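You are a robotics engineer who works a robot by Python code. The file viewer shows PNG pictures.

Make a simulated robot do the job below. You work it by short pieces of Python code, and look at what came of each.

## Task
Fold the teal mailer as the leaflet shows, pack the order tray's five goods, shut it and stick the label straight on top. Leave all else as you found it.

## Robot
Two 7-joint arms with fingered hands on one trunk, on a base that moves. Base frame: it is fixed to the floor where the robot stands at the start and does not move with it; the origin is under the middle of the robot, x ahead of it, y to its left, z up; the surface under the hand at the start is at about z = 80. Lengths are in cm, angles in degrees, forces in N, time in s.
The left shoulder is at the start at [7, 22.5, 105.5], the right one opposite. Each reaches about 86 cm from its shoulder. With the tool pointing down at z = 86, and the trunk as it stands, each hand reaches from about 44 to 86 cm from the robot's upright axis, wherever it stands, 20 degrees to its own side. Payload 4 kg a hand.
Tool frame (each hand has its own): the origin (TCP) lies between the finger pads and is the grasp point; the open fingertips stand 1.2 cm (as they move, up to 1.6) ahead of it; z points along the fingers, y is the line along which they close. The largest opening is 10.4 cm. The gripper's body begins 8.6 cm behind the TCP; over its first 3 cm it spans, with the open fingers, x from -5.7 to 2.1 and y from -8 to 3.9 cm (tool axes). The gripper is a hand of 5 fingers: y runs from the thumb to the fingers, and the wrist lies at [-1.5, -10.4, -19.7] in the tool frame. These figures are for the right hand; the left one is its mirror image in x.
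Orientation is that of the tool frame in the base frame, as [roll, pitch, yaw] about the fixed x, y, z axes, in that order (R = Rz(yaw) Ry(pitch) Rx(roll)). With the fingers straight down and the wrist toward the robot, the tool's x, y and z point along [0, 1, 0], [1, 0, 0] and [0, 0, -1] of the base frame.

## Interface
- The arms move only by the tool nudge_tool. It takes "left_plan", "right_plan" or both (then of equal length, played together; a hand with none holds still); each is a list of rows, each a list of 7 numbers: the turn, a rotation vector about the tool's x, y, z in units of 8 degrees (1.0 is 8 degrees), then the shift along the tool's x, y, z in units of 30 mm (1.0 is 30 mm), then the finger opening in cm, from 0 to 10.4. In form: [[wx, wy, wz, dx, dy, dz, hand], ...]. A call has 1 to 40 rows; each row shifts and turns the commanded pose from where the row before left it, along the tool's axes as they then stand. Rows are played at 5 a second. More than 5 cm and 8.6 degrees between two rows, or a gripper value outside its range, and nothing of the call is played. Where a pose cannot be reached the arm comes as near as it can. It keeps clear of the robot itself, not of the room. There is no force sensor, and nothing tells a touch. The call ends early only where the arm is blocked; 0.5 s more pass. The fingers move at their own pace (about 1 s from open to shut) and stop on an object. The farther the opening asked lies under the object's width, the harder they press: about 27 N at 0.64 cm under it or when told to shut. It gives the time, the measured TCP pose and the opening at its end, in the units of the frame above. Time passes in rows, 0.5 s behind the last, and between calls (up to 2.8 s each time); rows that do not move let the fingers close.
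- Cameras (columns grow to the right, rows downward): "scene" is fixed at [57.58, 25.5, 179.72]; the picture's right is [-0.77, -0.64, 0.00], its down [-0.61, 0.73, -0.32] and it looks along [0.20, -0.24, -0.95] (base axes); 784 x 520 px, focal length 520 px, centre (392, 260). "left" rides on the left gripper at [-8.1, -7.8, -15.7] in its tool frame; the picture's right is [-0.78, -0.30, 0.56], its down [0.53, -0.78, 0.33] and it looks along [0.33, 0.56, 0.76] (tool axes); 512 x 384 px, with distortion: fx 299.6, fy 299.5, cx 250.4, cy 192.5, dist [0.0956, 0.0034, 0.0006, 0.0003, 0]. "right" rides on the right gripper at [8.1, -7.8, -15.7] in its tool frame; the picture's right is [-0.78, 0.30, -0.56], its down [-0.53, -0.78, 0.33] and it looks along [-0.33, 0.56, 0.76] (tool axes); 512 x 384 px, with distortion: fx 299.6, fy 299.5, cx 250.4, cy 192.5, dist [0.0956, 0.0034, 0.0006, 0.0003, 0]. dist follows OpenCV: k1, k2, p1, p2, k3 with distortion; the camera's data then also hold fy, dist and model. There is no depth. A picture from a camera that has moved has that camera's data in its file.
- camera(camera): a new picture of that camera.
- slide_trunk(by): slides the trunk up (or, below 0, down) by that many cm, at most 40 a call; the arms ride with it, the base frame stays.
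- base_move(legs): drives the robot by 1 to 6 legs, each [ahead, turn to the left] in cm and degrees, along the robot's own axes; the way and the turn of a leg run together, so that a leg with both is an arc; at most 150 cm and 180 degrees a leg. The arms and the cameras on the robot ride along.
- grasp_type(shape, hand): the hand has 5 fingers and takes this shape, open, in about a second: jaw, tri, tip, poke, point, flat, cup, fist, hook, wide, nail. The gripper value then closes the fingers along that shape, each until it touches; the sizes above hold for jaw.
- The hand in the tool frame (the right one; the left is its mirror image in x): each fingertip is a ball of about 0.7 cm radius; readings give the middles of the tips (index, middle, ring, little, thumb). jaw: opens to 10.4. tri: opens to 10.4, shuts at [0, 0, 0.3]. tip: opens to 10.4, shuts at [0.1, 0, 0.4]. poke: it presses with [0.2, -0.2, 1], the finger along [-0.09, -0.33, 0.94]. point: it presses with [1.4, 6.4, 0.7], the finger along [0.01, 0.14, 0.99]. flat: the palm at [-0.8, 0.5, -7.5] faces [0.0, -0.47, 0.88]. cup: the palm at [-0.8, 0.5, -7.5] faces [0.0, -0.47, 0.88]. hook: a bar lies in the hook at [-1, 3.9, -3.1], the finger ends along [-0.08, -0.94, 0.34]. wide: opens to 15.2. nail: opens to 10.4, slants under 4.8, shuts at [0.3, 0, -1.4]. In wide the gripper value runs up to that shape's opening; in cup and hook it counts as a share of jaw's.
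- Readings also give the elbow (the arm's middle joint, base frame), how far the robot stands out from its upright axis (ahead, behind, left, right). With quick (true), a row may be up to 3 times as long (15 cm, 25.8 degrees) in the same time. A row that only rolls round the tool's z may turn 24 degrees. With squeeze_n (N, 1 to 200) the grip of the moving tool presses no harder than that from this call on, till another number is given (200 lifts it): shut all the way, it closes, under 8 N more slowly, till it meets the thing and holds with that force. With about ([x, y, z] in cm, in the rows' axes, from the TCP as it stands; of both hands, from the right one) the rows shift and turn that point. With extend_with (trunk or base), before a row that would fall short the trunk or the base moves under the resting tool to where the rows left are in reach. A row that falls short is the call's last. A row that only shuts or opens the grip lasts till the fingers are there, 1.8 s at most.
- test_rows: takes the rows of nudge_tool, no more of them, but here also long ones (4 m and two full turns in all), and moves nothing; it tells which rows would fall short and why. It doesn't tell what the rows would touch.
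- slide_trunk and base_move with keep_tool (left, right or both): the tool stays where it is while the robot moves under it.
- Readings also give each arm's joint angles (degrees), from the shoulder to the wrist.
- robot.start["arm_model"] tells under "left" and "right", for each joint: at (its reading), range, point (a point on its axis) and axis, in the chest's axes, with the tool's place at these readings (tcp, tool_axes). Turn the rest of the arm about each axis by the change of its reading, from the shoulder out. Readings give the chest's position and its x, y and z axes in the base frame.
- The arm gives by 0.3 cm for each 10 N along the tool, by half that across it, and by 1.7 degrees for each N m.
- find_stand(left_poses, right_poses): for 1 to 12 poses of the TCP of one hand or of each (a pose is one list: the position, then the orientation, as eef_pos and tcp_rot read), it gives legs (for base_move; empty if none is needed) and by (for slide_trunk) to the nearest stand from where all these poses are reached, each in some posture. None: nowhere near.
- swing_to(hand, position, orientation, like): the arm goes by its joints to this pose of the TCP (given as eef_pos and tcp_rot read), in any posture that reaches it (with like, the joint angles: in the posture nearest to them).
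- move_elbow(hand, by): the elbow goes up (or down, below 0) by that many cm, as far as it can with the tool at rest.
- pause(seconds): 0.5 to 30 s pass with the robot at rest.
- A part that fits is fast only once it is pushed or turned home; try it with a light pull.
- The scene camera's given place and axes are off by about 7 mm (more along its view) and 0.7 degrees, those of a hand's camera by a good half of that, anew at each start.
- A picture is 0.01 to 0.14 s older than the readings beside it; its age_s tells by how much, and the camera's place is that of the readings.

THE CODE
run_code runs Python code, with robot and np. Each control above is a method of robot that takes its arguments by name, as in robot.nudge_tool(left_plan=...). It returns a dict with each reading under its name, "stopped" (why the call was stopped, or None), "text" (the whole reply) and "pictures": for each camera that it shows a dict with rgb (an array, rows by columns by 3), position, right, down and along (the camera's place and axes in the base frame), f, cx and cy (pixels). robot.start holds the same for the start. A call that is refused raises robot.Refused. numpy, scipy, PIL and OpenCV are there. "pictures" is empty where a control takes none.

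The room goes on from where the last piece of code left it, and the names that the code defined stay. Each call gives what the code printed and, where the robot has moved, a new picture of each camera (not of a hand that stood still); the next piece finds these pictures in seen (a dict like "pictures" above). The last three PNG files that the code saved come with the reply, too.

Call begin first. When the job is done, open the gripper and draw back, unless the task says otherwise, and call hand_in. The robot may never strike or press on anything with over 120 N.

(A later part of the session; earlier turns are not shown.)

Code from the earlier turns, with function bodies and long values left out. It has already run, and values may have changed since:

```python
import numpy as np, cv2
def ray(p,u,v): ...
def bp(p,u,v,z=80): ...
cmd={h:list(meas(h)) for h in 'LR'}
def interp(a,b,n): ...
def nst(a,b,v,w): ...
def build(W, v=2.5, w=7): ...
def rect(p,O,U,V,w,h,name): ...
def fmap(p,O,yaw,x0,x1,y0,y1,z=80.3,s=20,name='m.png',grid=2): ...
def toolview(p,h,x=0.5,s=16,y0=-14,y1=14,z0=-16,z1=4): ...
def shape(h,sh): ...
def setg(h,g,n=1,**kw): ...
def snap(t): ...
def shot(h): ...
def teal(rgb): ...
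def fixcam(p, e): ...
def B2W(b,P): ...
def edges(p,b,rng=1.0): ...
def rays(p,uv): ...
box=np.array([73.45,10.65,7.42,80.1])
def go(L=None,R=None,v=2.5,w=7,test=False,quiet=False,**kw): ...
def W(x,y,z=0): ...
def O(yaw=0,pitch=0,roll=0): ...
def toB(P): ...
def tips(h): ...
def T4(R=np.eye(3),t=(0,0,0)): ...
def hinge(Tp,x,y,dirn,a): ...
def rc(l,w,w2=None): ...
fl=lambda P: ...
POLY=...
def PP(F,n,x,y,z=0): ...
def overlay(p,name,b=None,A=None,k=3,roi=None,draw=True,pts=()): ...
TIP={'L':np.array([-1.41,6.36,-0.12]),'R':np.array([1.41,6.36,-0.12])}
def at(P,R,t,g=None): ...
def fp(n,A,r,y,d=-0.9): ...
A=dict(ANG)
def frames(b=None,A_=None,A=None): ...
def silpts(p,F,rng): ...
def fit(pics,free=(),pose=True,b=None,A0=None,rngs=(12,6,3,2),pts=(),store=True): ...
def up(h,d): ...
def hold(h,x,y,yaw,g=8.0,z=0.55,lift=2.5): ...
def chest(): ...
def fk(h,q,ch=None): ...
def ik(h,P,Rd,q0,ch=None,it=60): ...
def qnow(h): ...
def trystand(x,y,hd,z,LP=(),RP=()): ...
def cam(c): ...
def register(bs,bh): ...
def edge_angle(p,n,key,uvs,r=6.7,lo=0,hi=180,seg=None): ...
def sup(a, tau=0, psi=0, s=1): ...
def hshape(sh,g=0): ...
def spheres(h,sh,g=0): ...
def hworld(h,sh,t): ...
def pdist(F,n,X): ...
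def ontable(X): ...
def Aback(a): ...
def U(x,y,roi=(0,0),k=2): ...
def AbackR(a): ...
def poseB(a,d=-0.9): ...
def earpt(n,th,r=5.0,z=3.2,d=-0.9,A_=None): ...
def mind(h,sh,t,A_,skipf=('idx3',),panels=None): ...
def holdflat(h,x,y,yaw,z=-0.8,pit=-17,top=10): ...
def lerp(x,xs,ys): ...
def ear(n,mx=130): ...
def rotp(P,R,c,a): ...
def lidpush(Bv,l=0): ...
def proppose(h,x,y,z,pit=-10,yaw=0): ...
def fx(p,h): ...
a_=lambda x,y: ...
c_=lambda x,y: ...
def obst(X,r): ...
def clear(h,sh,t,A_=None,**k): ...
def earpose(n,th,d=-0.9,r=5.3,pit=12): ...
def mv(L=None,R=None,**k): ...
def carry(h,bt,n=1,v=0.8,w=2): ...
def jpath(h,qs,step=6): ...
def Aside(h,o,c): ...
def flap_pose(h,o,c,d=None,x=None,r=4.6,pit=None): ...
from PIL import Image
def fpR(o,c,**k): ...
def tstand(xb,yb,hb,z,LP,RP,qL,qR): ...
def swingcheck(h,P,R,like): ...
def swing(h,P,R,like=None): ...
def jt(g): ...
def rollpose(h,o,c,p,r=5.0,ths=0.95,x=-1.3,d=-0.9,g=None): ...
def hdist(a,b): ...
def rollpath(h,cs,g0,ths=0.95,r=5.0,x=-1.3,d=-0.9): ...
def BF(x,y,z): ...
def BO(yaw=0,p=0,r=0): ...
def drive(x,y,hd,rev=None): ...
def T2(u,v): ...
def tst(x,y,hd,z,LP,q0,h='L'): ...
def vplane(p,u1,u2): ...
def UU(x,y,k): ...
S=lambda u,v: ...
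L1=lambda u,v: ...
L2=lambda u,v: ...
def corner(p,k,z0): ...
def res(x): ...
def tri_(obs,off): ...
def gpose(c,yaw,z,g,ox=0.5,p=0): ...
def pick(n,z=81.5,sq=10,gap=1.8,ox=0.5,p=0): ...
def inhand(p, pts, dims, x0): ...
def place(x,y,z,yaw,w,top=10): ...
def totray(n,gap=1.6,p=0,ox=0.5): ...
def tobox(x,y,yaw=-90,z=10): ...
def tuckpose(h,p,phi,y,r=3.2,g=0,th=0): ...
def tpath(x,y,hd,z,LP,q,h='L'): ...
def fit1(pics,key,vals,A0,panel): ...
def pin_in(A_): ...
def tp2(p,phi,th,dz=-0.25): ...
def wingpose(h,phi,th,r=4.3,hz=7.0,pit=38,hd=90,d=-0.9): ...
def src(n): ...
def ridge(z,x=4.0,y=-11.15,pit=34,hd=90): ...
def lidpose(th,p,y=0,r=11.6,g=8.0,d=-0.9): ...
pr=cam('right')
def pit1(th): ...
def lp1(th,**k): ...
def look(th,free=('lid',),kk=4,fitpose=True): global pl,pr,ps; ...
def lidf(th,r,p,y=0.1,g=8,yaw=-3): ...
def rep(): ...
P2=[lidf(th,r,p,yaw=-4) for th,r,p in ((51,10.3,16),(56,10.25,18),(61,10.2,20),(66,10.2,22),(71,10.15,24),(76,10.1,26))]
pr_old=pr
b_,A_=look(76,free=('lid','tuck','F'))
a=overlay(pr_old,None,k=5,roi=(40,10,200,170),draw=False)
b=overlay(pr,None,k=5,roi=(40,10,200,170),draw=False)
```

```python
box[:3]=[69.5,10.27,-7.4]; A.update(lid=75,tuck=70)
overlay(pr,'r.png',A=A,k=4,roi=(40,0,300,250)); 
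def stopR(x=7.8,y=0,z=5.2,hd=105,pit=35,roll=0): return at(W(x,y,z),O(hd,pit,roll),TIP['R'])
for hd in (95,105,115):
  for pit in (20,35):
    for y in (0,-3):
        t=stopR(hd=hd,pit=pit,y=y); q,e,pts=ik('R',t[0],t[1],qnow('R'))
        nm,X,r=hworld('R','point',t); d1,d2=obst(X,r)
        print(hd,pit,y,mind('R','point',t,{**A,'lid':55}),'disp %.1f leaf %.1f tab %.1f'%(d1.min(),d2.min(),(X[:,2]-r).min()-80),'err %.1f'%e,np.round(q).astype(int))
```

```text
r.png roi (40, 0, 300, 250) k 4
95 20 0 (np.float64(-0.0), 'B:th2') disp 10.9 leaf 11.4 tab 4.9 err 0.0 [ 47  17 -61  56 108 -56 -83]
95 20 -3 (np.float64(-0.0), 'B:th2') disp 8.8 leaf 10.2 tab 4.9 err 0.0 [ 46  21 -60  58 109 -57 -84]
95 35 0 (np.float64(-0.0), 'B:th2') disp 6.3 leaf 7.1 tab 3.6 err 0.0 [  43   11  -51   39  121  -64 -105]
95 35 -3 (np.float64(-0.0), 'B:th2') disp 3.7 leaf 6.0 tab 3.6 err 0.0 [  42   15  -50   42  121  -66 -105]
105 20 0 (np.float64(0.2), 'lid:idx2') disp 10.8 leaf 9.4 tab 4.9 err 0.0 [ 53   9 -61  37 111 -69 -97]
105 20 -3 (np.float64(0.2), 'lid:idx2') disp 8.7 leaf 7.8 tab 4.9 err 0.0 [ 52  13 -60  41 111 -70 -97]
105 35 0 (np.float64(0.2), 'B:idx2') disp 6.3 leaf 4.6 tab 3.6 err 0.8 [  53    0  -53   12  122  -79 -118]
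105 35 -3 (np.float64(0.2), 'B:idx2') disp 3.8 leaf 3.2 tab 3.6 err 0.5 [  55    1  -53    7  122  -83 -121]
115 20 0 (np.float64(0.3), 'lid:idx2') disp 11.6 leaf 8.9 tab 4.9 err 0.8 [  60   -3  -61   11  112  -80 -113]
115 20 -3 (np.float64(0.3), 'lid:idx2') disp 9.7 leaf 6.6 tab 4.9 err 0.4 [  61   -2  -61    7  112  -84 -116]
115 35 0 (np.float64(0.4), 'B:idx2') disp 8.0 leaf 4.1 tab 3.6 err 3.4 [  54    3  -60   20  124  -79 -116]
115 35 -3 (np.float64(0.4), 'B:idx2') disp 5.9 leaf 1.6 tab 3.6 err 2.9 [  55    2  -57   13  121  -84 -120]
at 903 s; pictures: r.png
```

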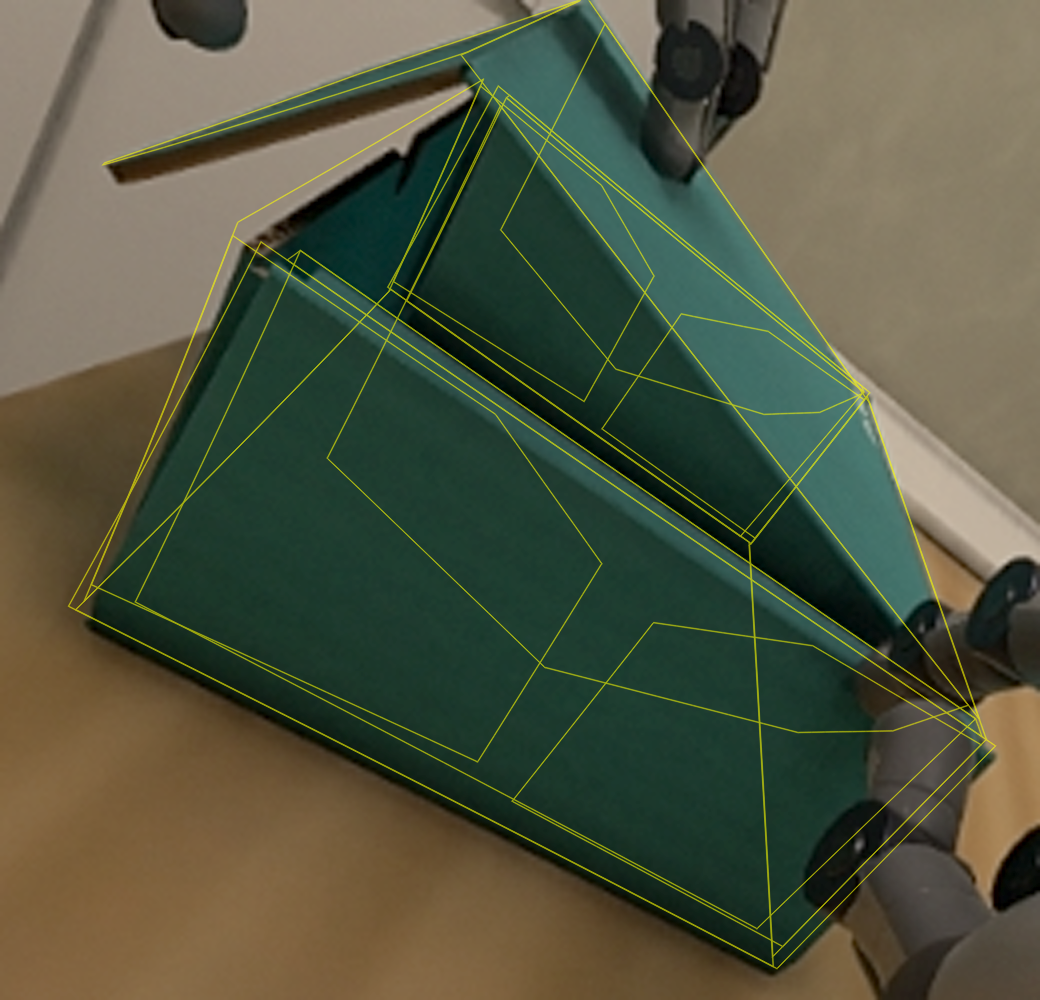

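```python
print(np.round(toB(cmd['R'][0]+cmd['R'][1]@TIP['R']),2))
box[3]=80.0
t0=cmd['R']
PR=[(t0[0]+[0,0,2.3],t0[1],None),stopR(6.5,-12,9,hd=92,pit=25),stopR(9.5,-11,7.5,hd=98,pit=22),stopR(9.5,-5,5.5,hd=104,pit=20),stopR(9.0,0,5.3,hd=104,pit=20),stopR(8.2,0,5.3,hd=104,pit=20)]
prev=(cmd['R'][0],cmd['R'][1],0)
for t in PR:
    t=(t[0],t[1],0)
    print([mind('R','point',u,A,skipf=()) for u in interp(prev,t,3)],hdist(('R','point',t),('L','jaw',(cmd['L'][0],cmd['L'][1],8)))); prev=t
mv(R=PR,v=1.2)
print(np.round(toB(tips('R')[0]),2))
ps=cam('scene'); pr=cam('right'); pl=cam('left')
overlay(ps,'s.png',A=A,k=5,pts=[tips('R')[0]]); overlay(pr,'r.png',A=A,k=2,pts=[tips('R')[0]]);
```

```text
[  4.07 -11.51   6.2 ]
[(np.float64(-0.3), 'rR:idx3'), (np.float64(0.5), 'rR:idx3'), (np.float64(1.0), 'wR:idx3')] (np.float64(12.0), 'idx3-idx3')
[(np.float64(1.3), 'lid:idx3'), (np.float64(1.4), 'rR:idx3'), (np.float64(1.5), 'rR:idx3')] (np.float64(13.7), 'idx3-idx3')
[(np.float64(1.1), 'oR:idx3'), (np.float64(1.3), 'oR:idx3'), (np.float64(1.9), 'B:idx3')] (np.float64(15.2), 'idx3-idx3')
[(np.float64(1.7), 'B:idx3'), (np.float64(1.7), 'B:idx3'), (np.float64(1.7), 'B:idx3')] (np.float64(12.4), 'idx2-idx3')
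[(np.float64(1.5), 'B:idx3'), (np.float64(1.4), 'B:idx3'), (np.float64(1.2), 'B:idx3')] (np.float64(10.8), 'idx2-idx3')
[(np.float64(0.9), 'B:idx3'), (np.float64(0.7), 'B:idx3'), (np.float64(0.4), 'B:idx3')] (np.float64(10.1), 'idx2-idx3')
R pos [79.67  3.3  83.23] rpy [ 160.     0.2 -173.2] open 0.01 err [-0.04 -0.29  0.05] 0.3 q [52, 9, -59, 38, 110, -69, -96] elb [55.0, -23.0, 108.0]
[ 8.11 -0.24  5.39]
s.png roi (289, 219, 501, 430) k 5
r.png roi (0, 0, 512, 384) k 2
at 907 s; pictures: scene, right, s.png, r.png
```

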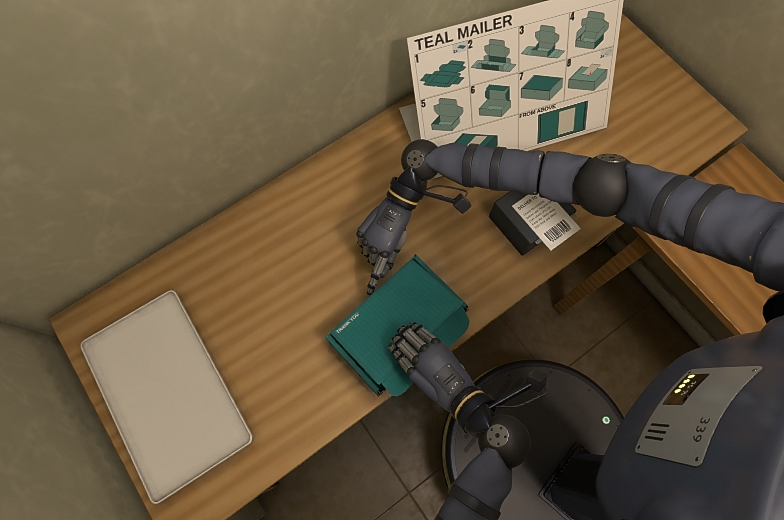

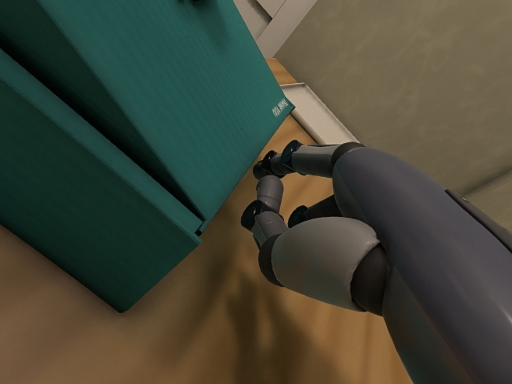

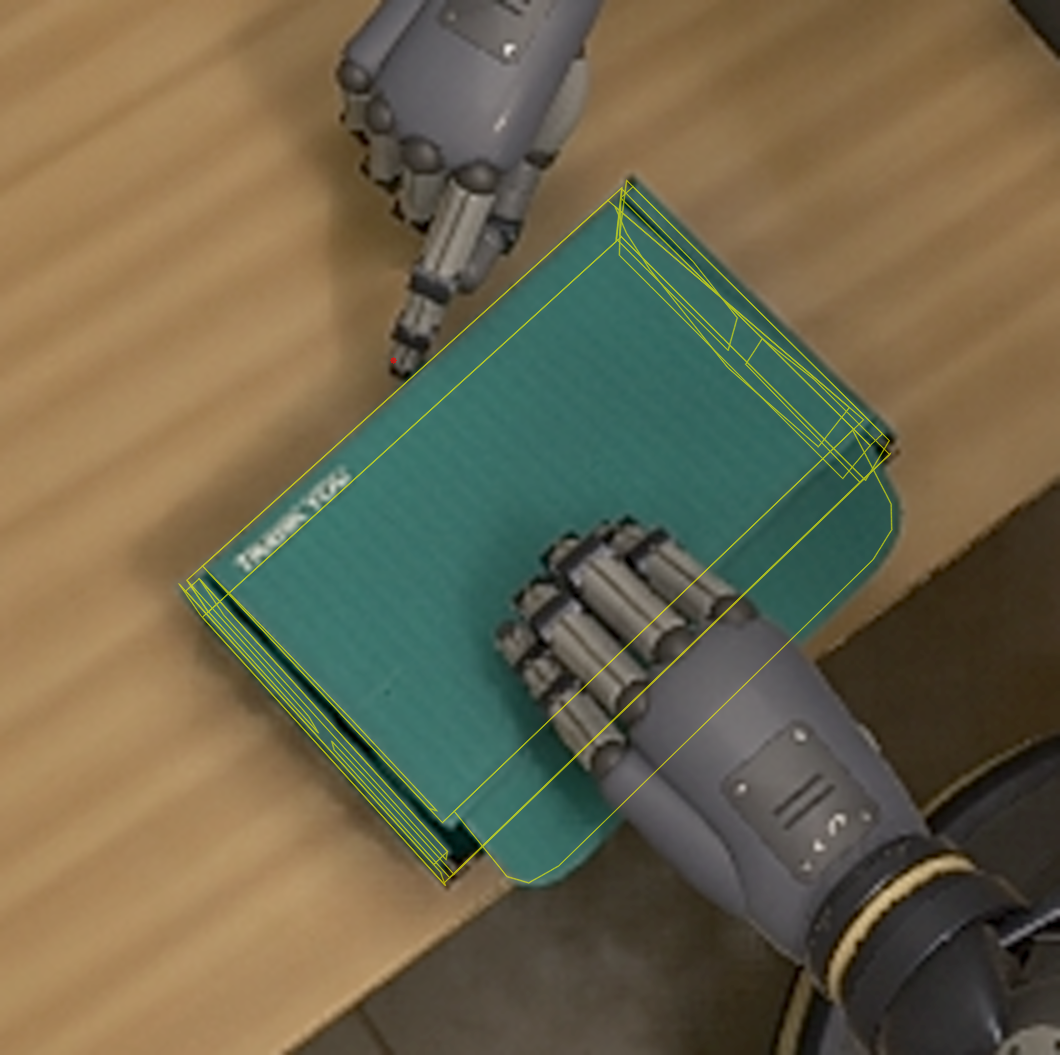

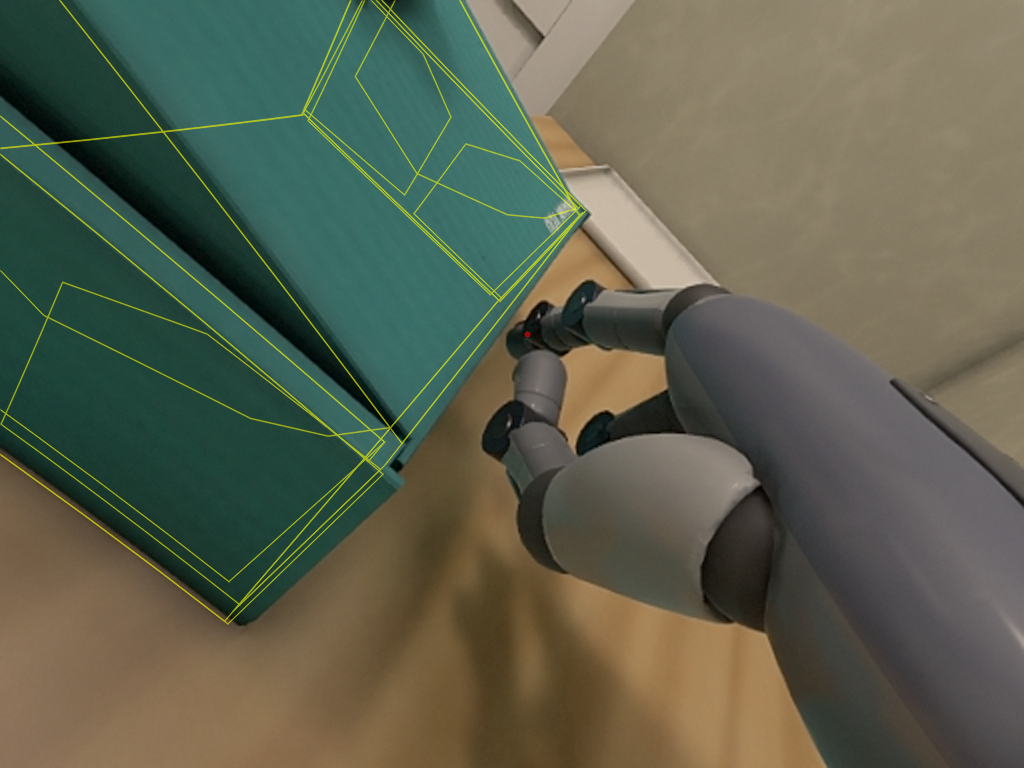

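```python
mv(R=[stopR(8.0,0.2,5.3,hd=104,pit=20)],v=0.3)
box[3]=80.1
mv(L=[lidf(th,r,p,yaw=yw) for th,r,p,yw in ((70,10.1,24,-4),(63,10.15,21,-4),(56,10.2,18,-3),(49,10.25,15,-2),(42,10.3,12,-1),(35,10.4,9,0))],v=0.7)
b_,A_=look(44,free=('lid','tuck')); rep()
```

```text
R pos [79.47  3.55 83.31] rpy [ 159.8    0.  -173.2] open 0.01 err [-0.07 -0.26  0.13] 0.3 q [52, 10, -59, 39, 110, -68, -95] elb [55.0, -23.0, 108.0]
L pos [66.53 11.21 95.61] rpy [170.9  -0.4  82.6] open 8.04 err [-0.08 -0.16  0.13] 0.4 q [33, 34, -64, 132, 4, -93, 65] elb [48.0, 44.0, 104.0]
box [69.62 10.35 -8.18 80.1 ] {'lid': np.float64(53.0), 'tuck': np.float64(46.7)} rms 0.50 {'floor': 15, 'F': 5, 'B': 33, 'lid': 43, 'tuck': 2, 'eFL': 5, 'wR': 6, 'oL': 19, 'rL': 5, 'oR': 15, 'rR': 10, 'wL': 1}
s.png roi (288, 219, 507, 430) k 4
l.png roi (0, 0, 512, 384) k 2
r.png roi (0, 0, 512, 384) k 2
Rtip [ 7.85 -0.05  5.36]
L tips in lid frame [[9.84, -0.15, -4.04], [9.83, 1.51, -4.04], [10.03, 3.26, -4.41]]
thumb in tuck frame [ 4.08  0.4  -0.21]
R tip in box [ 7.74 -0.05  5.36]
edge [np.float64(3.7), np.float64(17.3), np.float64(15.0), np.float64(1.4)]
at 913 s; pictures: scene, left, s.png, l.png, r.png
```

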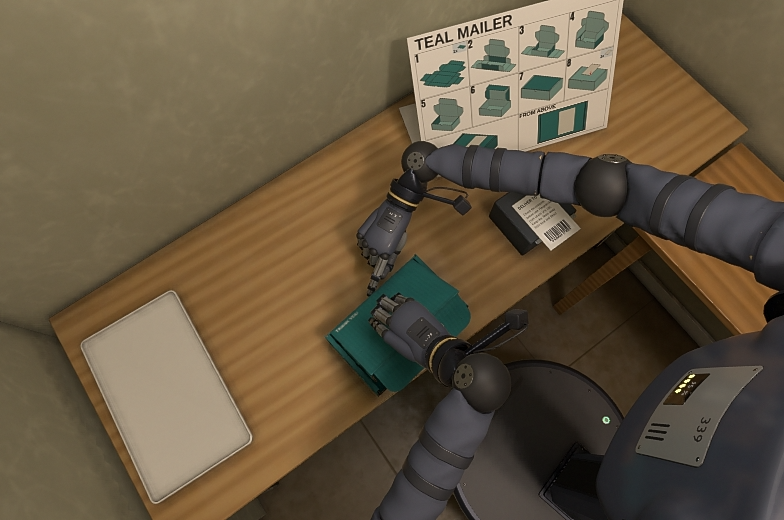

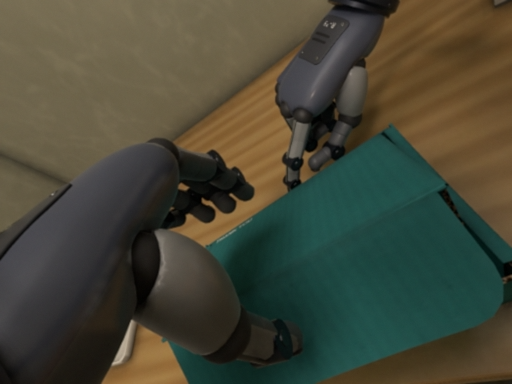

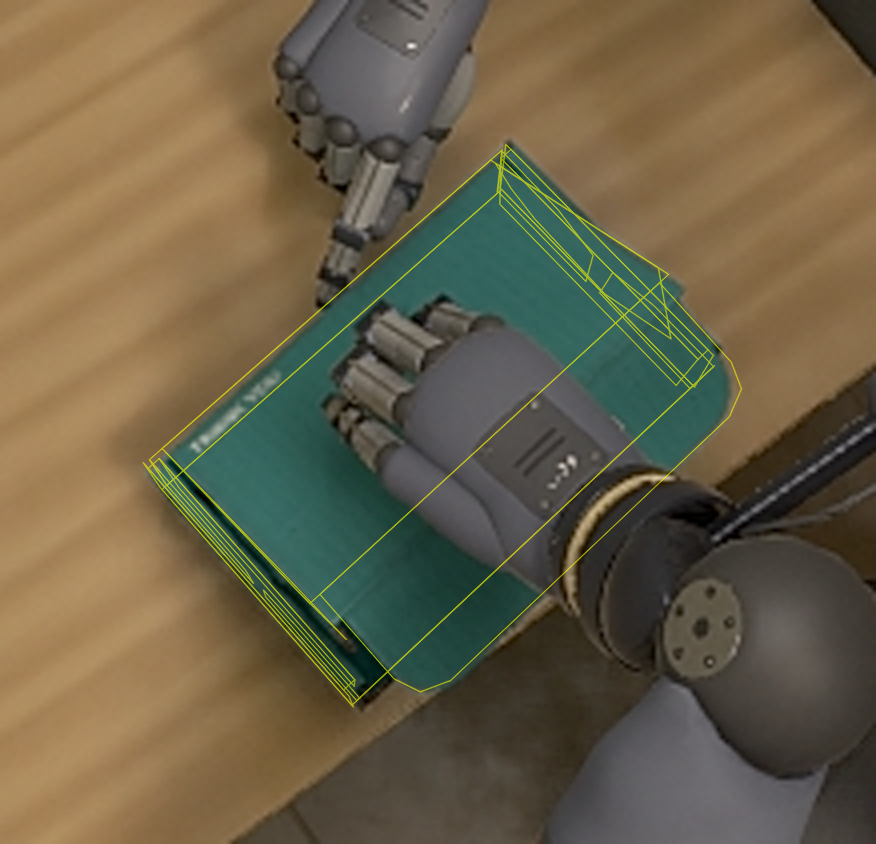

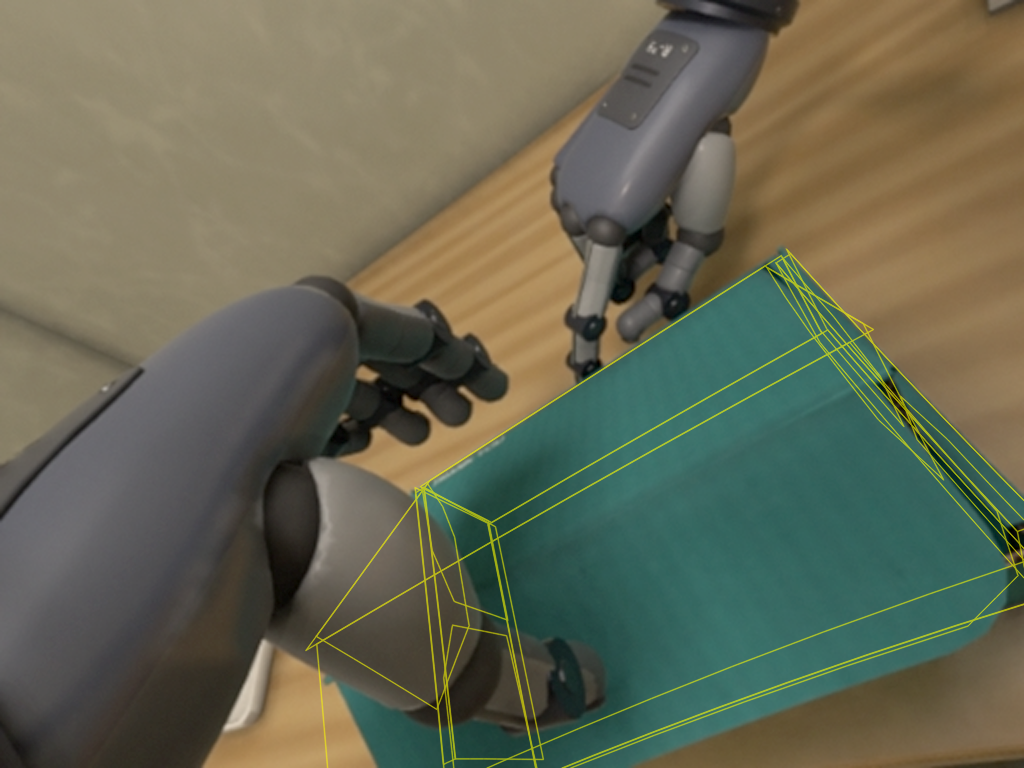

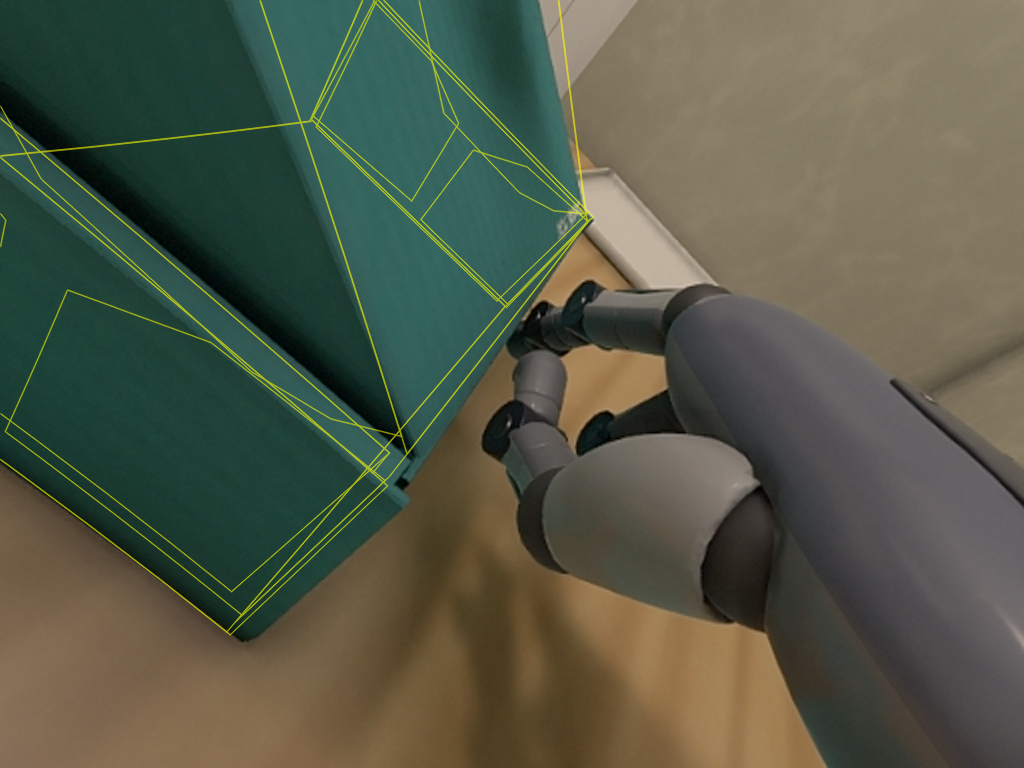

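```python
b_,A_=fit([ps,pl,pr],free=('lid','tuck'),A0={**A,'lid':59,'tuck':70},store=False,rngs=(6,3,2))
overlay(ps,'s.png',b=b_,A=A_,k=5); overlay(pl,'l.png',b=b_,A=A_,k=2); overlay(pr,'r.png',b=b_,A=A_,k=2); rep()
```

```text
box [69.62 10.34 -8.05 80.1 ] {'lid': np.float64(55.7), 'tuck': np.float64(55.3)} rms 0.48 {'floor': 15, 'F': 5, 'B': 33, 'lid': 41, 'tuck': 11, 'eFL': 5, 'wR': 3, 'oL': 18, 'rL': 2, 'oR': 14, 'rR': 10, 'wL': 2}
s.png roi (288, 219, 506, 430) k 5
l.png roi (0, 0, 512, 384) k 2
r.png roi (0, 0, 512, 384) k 2
L tips in lid frame [[9.64, -0.14, -4.5], [9.62, 1.52, -4.51], [9.8, 3.27, -4.89]]
thumb in tuck frame [ 3.42  0.44 -1.36]
R tip in box [ 7.74 -0.05  5.36]
edge [np.float64(3.7), np.float64(17.3), np.float64(15.0), np.float64(1.4)]
at 913 s; pictures: s.png, l.png, r.png
```

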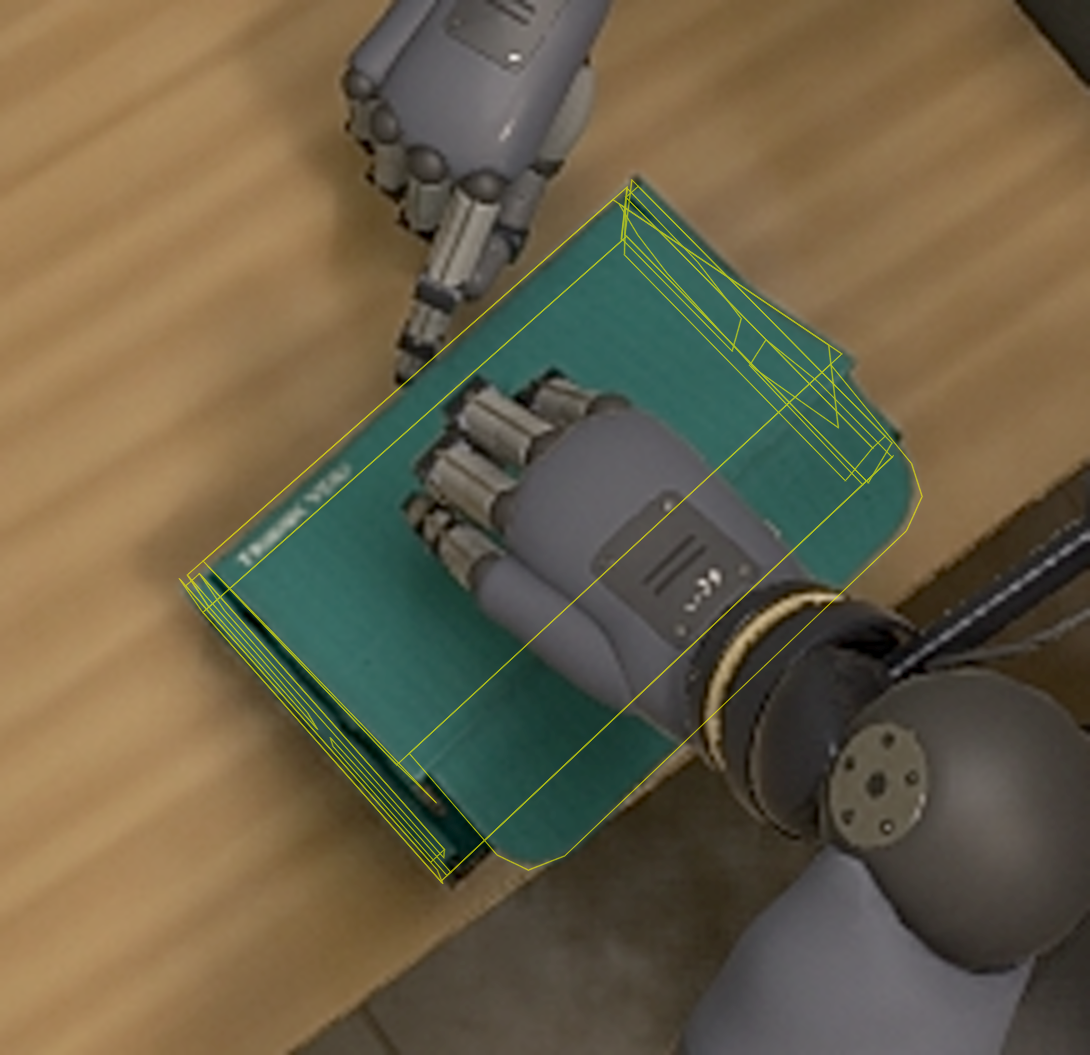

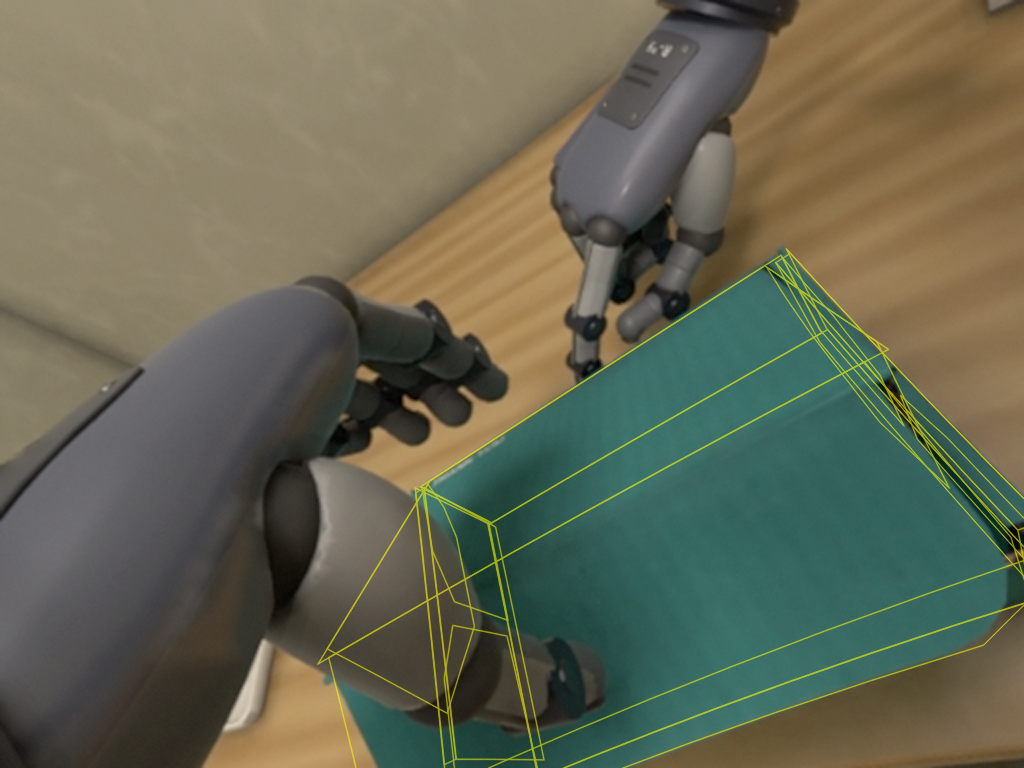

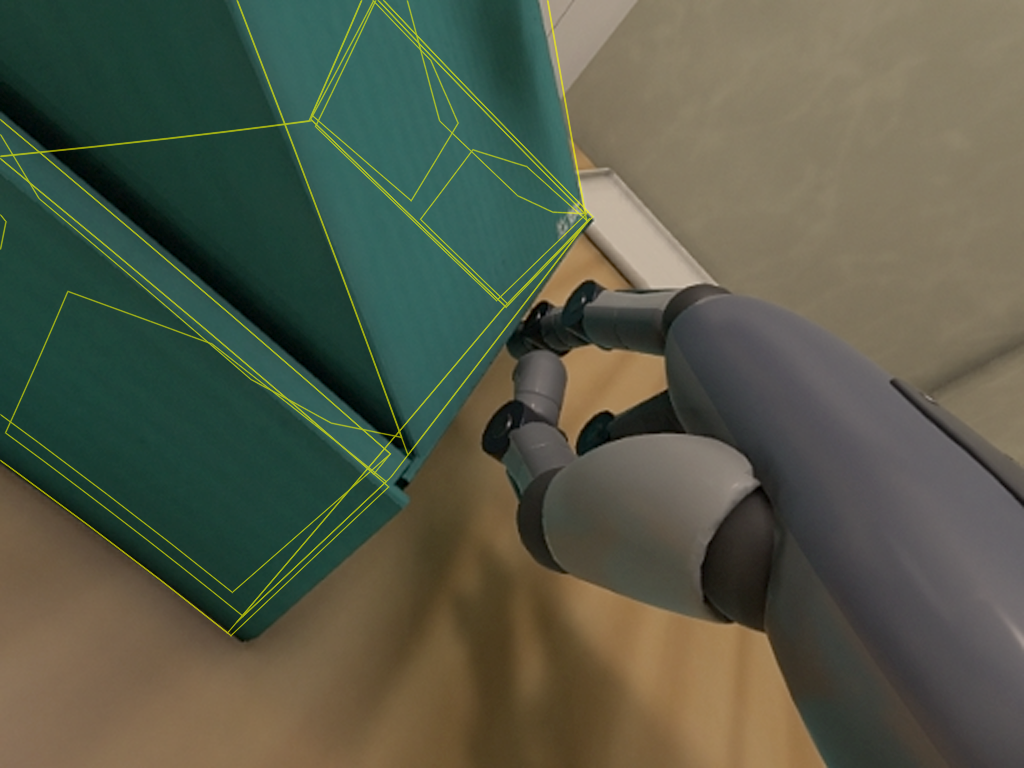

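```python
overlay(pl,'l.png',k=5,roi=(330,110,512,350),draw=False)
overlay(ps,'s.png',k=8,roi=(315,245,485,410),draw=False)
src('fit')
```

```text
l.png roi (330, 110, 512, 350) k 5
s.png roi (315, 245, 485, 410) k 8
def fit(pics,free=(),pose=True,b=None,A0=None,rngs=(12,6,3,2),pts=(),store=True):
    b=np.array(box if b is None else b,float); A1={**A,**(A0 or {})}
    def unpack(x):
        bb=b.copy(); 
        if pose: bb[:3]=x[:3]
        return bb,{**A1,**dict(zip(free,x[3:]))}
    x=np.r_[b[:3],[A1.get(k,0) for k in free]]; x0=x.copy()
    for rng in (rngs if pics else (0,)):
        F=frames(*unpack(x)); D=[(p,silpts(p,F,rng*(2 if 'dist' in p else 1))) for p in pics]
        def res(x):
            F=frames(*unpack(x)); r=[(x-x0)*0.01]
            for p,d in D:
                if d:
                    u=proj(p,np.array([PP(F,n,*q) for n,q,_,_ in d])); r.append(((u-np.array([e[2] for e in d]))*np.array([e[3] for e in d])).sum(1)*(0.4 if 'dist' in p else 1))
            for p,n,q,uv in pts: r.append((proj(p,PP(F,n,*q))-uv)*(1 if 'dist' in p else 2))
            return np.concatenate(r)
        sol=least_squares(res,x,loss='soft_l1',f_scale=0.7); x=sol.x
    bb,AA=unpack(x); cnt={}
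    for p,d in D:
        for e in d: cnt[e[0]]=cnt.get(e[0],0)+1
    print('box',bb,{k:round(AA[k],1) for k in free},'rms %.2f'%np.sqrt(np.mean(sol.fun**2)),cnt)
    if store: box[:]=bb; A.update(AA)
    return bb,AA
at 913 s; pictures: l.png, s.png
```

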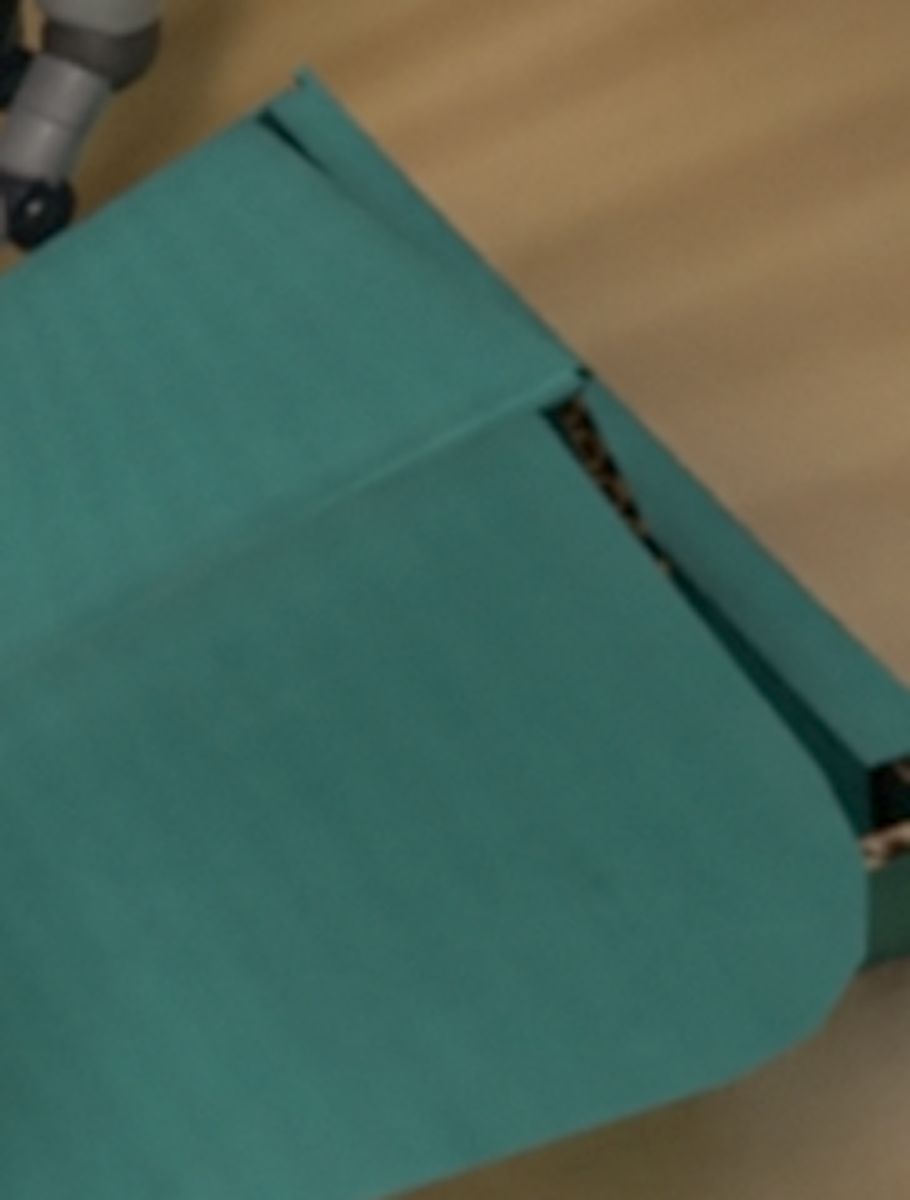

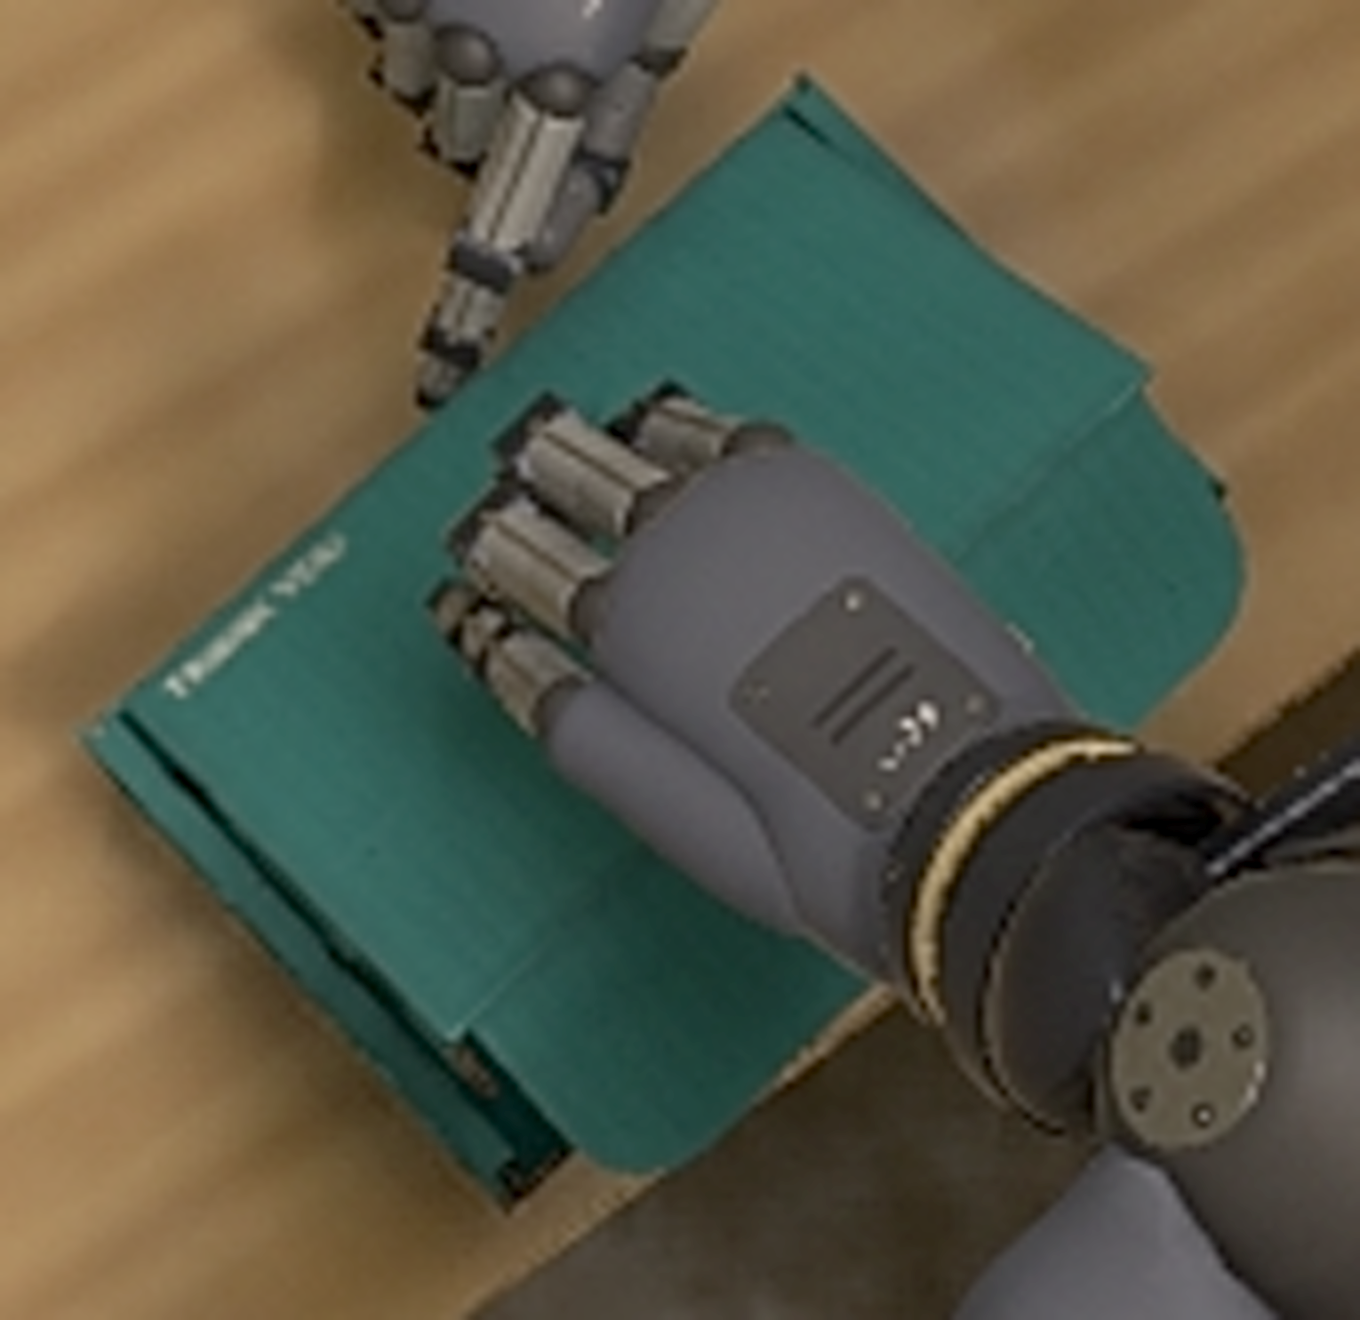

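```python
def uvp(x,y,roi,k): return np.array([(x+0.5)/k-0.5+roi[0],(y+0.5)/k-0.5+roi[1]])
def tri(obs):
    M=np.zeros((3,3));v=np.zeros(3);R_=[]
    for p,uv in obs:
        d=ray(p,*uv); d=d/np.linalg.norm(d); Pm=np.eye(3)-np.outer(d,d); M+=Pm; v+=Pm@p['position']; R_.append((p['position'],Pm))
    X=np.linalg.solve(M,v); return X,[round(float(np.linalg.norm(Pm@(X-o))),2) for o,Pm in R_]
l=lambda x,y:uvp(x,y,(330,110),5); s=lambda x,y:uvp(x,y,(315,245),8)
for nm,a,b in (('backRcorner',l(305,68),s(803,74)),('hingeR',l(258,120),s(783,112)),('lid FR',l(583,380),s(1153,372)),('tuck mid round',l(866,935),s(1243,580)),('tuck tip R',l(735,1080),s(1195,665))):
    X,e=tri([(pl,a),(ps,b)]); print(nm,np.round(toB(X),2),e)
# scene only, on the planes
for nm,uv,z in (('backL',s(76,738),6.7),('backR',s(803,74),6.7),('frontL',s(512,1215),6.6),('frontR',s(1228,490),6.6),('hingeL',s(128,708),6.7),('hingeR',s(783,112),6.7)):
    print(nm,np.round(toB(bp(ps,uv[0],uv[1],box[3]+z)),2))
for z in (12.5,13,13.5,14): print(z,np.round(toB(bp(ps,*s(445,1045),box[3]+z)),2),np.round(toB(bp(ps,*s(1153,372),box[3]+z)),2), np.round(toB(bp(pl,*l(583,380),box[3]+z)),2))
print(np.round(toB(tips('L')),2))
```

```text
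Traceback (most recent call last):
  File "code212", line 10, in <module>
    X,e=tri([(pl,a),(ps,b)]); print(nm,np.round(toB(X),2),e)
        ~~~^^^^^^^^^^^^^^^^^
  File "code212", line 6, in tri
    d=ray(p,*uv); d=d/np.linalg.norm(d); Pm=np.eye(3)-np.outer(d,d); M+=Pm; v+=Pm@p['position']; R_.append((p['position'],Pm))
                                            ~~~~~~~~~^~~~~~~~~~~~~~
ValueError: operands could not be broadcast together with shapes (3,3) (6,6)
at 913 s; pictures: none, as the robot has not moved
```

```python
def tri(obs):
    M=np.zeros((3,3));v=np.zeros(3);R_=[]
    for p,uv in obs:
        o,d=ray(p,*uv); d=d/np.linalg.norm(d); Pm=np.eye(3)-np.outer(d,d); M+=Pm; v+=Pm@o; R_.append((o,Pm))
    X=np.linalg.solve(M,v); return X,[round(float(np.linalg.norm(Pm@(X-o))),2) for o,Pm in R_]
for nm,a,b in (('backRcorner',l(305,68),s(803,74)),('hingeR',l(258,120),s(783,112)),('lid FR',l(583,380),s(1153,372)),('tuck mid round',l(866,935),s(1243,580)),('tuck tip R',l(735,1080),s(1195,665))):
    X,e=tri([(pl,a),(ps,b)]); print(nm,np.round(toB(X),2),e)
for nm,uv,z in (('backL',s(76,738),6.7),('backR',s(803,74),6.7),('frontL',s(512,1215),6.6),('frontR',s(1228,490),6.6),('hingeL',s(128,708),6.7),('hingeR',s(783,112),6.7)):
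    print(nm,np.round(toB(bp(ps,uv[0],uv[1],box[3]+z)),2))
for z in (12.5,13,13.5,14): print(z,np.round(toB(bp(ps,*s(445,1045),box[3]+z)),2),np.round(toB(bp(ps,*s(1153,372),box[3]+z)),2), np.round(toB(bp(pl,*l(583,380),box[3]+z)),2))
print(np.round(toB(tips('L')),2))
```

```text
backRcorner [  6.76 -11.22   7.28] [0.13, 0.13]
hingeR [  6.39 -10.19   7.25] [0.17, 0.17]
lid FR [-4.77 -9.95 14.52] [0.18, 0.18]
tuck mid round [-9.11 -8.8  12.33] [0.08, 0.08]
tuck tip R [-9.51 -7.24 10.47] [0.04, 0.04]
backL [ 6.78 11.47  6.7 ]
backR [  6.92 -11.51   6.7 ]
frontL [-7.61 11.4   6.6 ]
frontR [ -7.06 -11.61   6.6 ]
hingeL [ 6.49 10.17  6.7 ]
hingeR [  6.56 -10.5    6.7 ]
12.5 [-4.54 10.25 12.5 ] [ -4.51 -10.7   12.5 ] [ -3.74 -10.1   12.5 ]
13 [-4.59 10.27 13.  ] [ -4.56 -10.56  13.  ] [ -4.01 -10.02  13.  ]
13.5 [-4.64 10.3  13.5 ] [ -4.61 -10.42  13.5 ] [-4.29 -9.94 13.5 ]
14 [-4.69 10.32 14.  ] [ -4.66 -10.28  14.  ] [-4.56 -9.86 14.  ]
[[ 1.62 -0.07 15.88]
 [ 1.66  1.59 15.88]
 [ 1.74  3.33 16.29]
 [ 1.39  4.73 17.77]
 [-7.7   0.61 14.37]]
at 913 s; pictures: none, as the robot has not moved
```

```python
box[:]=[69.47,10.27,-7.3,80.1]; A.update(lid=57.5,tuck=73)
print(set(hworld('L','jaw',(np.zeros(3),np.eye(3),10.4))[0]))
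TH=np.array([0,-5.9,0.25])
def thp(th,phi,p=22,d=-0.95,r0=3.6,y=0):
    r=r0-0.7*np.radians((th+phi-130.5)-(p-22)*(-1))
    return at(fp('tuck',{**A,'lid':th,'tuck':phi},r,y,d),O(0,p),TH,10.4)
q=qnow('L'); tR=('R','point',(cmd['R'][0],cmd['R'][1],0))
for p in (15,22,30):
  print('pitch',p)
  for th,phi in ((57.5,73),(56,82),(55,92),(57,105),(62,105),(68,105),(74,102)):
    t=thp(th,phi,p); A2={**A,'lid':th,'tuck':phi}; q,e,_=ik('L',t[0],t[1],q)
    print(th,phi,'thumb',np.round(toB(t[0]+t[1]@TH),1),'tip',np.round(toB(fp('tuck',A2,6.1,0,-0.2)),1),mind('L','jaw',t,A2,skipf=('th3',)),mind('L','jaw',t,A2,skipf=(),panels=['F']),hdist(('L','jaw',t),tR),np.round(q).astype(int),round(e,1))
```

```text
{'lit2', 'palm', 'idx3', 'ring2', 'mid3', 'lit1', 'lit3', 'th2', 'ring3', 'idx2', 'cam', 'thenar', 'th1', 'idx1', 'mid1', 'flange', 'ring1', 'wrist', 'mid2'}
pitch 15
57.5 73 thumb [-7.8 -0.  12.3] tip [-9.2 -0.  10.2] (np.float64(0.1), 'tuck:th2') (np.float64(4.8), 'F:th2') (np.float64(6.5), 'idx3-idx1') [ 31  35 -67 130  -6 -87  68] 0.0
56 82 thumb [-7.3  0.  12.2] tip [-8.4  0.   9.9] (np.float64(0.1), 'tuck:th2') (np.float64(4.7), 'F:th2') (np.float64(6.1), 'idx3-idx1') [ 31  34 -67 129  -5 -86  68] 0.0
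55 92 thumb [-6.8 -0.  12.1] tip [-7.6  0.   9.5] (np.float64(0.1), 'tuck:th2') (np.float64(4.6), 'F:th2') (np.float64(5.6), 'idx3-idx1') [ 31  34 -67 128  -5 -86  68] 0.0
57 105 thumb [-6.3 -0.  11.2] tip [-6.4 -0.   8.3] (np.float64(0.1), 'tuck:th2') (np.float64(3.8), 'F:th2') (np.float64(4.8), 'idx3-idx1') [ 31  34 -67 127  -5 -84  68] 0.0
62 105 thumb [-6.6 -0.  10.1] tip [-6.5  0.   7.2] (np.float64(0.1), 'tuck:th2') (np.float64(2.7), 'F:th2') (np.float64(4.3), 'idx3-idx1') [ 30  34 -68 126  -7 -83  69] 0.0
68 105 thumb [-6.9 -0.   8.8] tip [-6.5 -0.   5.8] (np.float64(0.1), 'tuck:th2') (np.float64(1.3), 'F:th2') (np.float64(3.7), 'idx3-idx1') [ 29  35 -69 124  -9 -81  70] 0.0
74 102 thumb [-7.2 -0.   7.4] tip [-6.6  0.   4.4] (np.float64(-0.1), 'F:th2') (np.float64(-0.1), 'F:th2') (np.float64(3.4), 'idx3-idx1') [ 28  35 -69 123 -11 -79  71] 0.0
pitch 22
57.5 73 thumb [-7.7 -0.  12.4] tip [-9.2 -0.  10.2] (np.float64(0.1), 'tuck:th2') (np.float64(4.8), 'F:th2') (np.float64(7.7), 'idx3-idx1') [ 28  36 -70 132 -16 -85  70] 0.0
56 82 thumb [-7.2  0.  12.3] tip [-8.4  0.   9.9] (np.float64(0.0), 'tuck:th2') (np.float64(4.8), 'F:th2') (np.float64(7.3), 'idx3-idx1') [ 29  36 -69 131 -16 -84  70] 0.0
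55 92 thumb [-6.7  0.  12.1] tip [-7.6  0.   9.5] (np.float64(0.0), 'tuck:th2') (np.float64(4.6), 'F:th2') (np.float64(6.9), 'idx3-idx1') [ 29  35 -69 130 -15 -83  70] 0.0
57 105 thumb [-6.2 -0.  11.3] tip [-6.4 -0.   8.3] (np.float64(0.0), 'tuck:th2') (np.float64(3.9), 'F:th2') (np.float64(6.0), 'idx3-idx1') [ 29  35 -69 128 -16 -82  71] 0.0
62 105 thumb [-6.6  0.  10.2] tip [-6.5  0.   7.2] (np.float64(0.0), 'tuck:th2') (np.float64(2.8), 'F:th2') (np.float64(5.5), 'idx3-idx1') [ 28  36 -70 127 -17 -81  72] 0.0
68 105 thumb [-6.8 -0.   8.8] tip [-6.5 -0.   5.8] (np.float64(0.0), 'tuck:th2') (np.float64(1.4), 'F:th2') (np.float64(4.9), 'idx3-idx1') [ 26  36 -71 126 -19 -79  73] 0.0
74 102 thumb [-7.2  0.   7.5] tip [-6.6  0.   4.4] (np.float64(0.0), 'F:th2') (np.float64(0.0), 'F:th2') (np.float64(4.4), 'idx3-idx1') [ 25  36 -72 124 -21 -77  75] 0.0
pitch 30
57.5 73 thumb [-7.7 -0.  12.4] tip [-9.2 -0.  10.2] (np.float64(0.0), 'tuck:th2') (np.float64(4.9), 'F:th2') (np.float64(9.1), 'idx3-idx1') [ 25  37 -72 133 -29 -82  74] 0.0
56 82 thumb [-7.2  0.  12.4] tip [-8.4  0.   9.9] (np.float64(0.0), 'tuck:th2') (np.float64(4.8), 'F:th2') (np.float64(8.7), 'idx3-idx1') [ 26  37 -72 132 -28 -81  74] 0.0
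55 92 thumb [-6.7 -0.  12.2] tip [-7.6  0.   9.5] (np.float64(0.0), 'tuck:th2') (np.float64(4.7), 'F:th2') (np.float64(8.3), 'idx3-idx1') [ 26  37 -72 131 -28 -81  74] 0.0
57 105 thumb [-6.2  0.  11.4] tip [-6.4 -0.   8.3] (np.float64(0.0), 'tuck:th2') (np.float64(4.0), 'F:th2') (np.float64(7.5), 'idx3-idx1') [ 26  37 -72 129 -28 -79  75] 0.0
62 105 thumb [-6.5  0.  10.3] tip [-6.5  0.   7.2] (np.float64(0.0), 'tuck:th2') (np.float64(2.9), 'F:th2') (np.float64(7.0), 'idx3-idx1') [ 25  37 -73 128 -30 -78  76] 0.0
68 105 thumb [-6.8 -0.   8.9] tip [-6.5 -0.   5.8] (np.float64(0.1), 'tuck:th2') (np.float64(1.5), 'F:th2') (np.float64(6.3), 'idx3-idx1') [ 24  37 -74 127 -32 -77  78] 0.0
74 102 thumb [-7.1 -0.   7.6] tip [-6.6  0.   4.4] (np.float64(0.0), 'tuck:th2') (np.float64(0.1), 'F:th2') (np.float64(5.8), 'idx3-idx1') [ 22  37 -74 125 -34 -76  79] 0.0
at 913 s; pictures: none, as the robot has not moved
```

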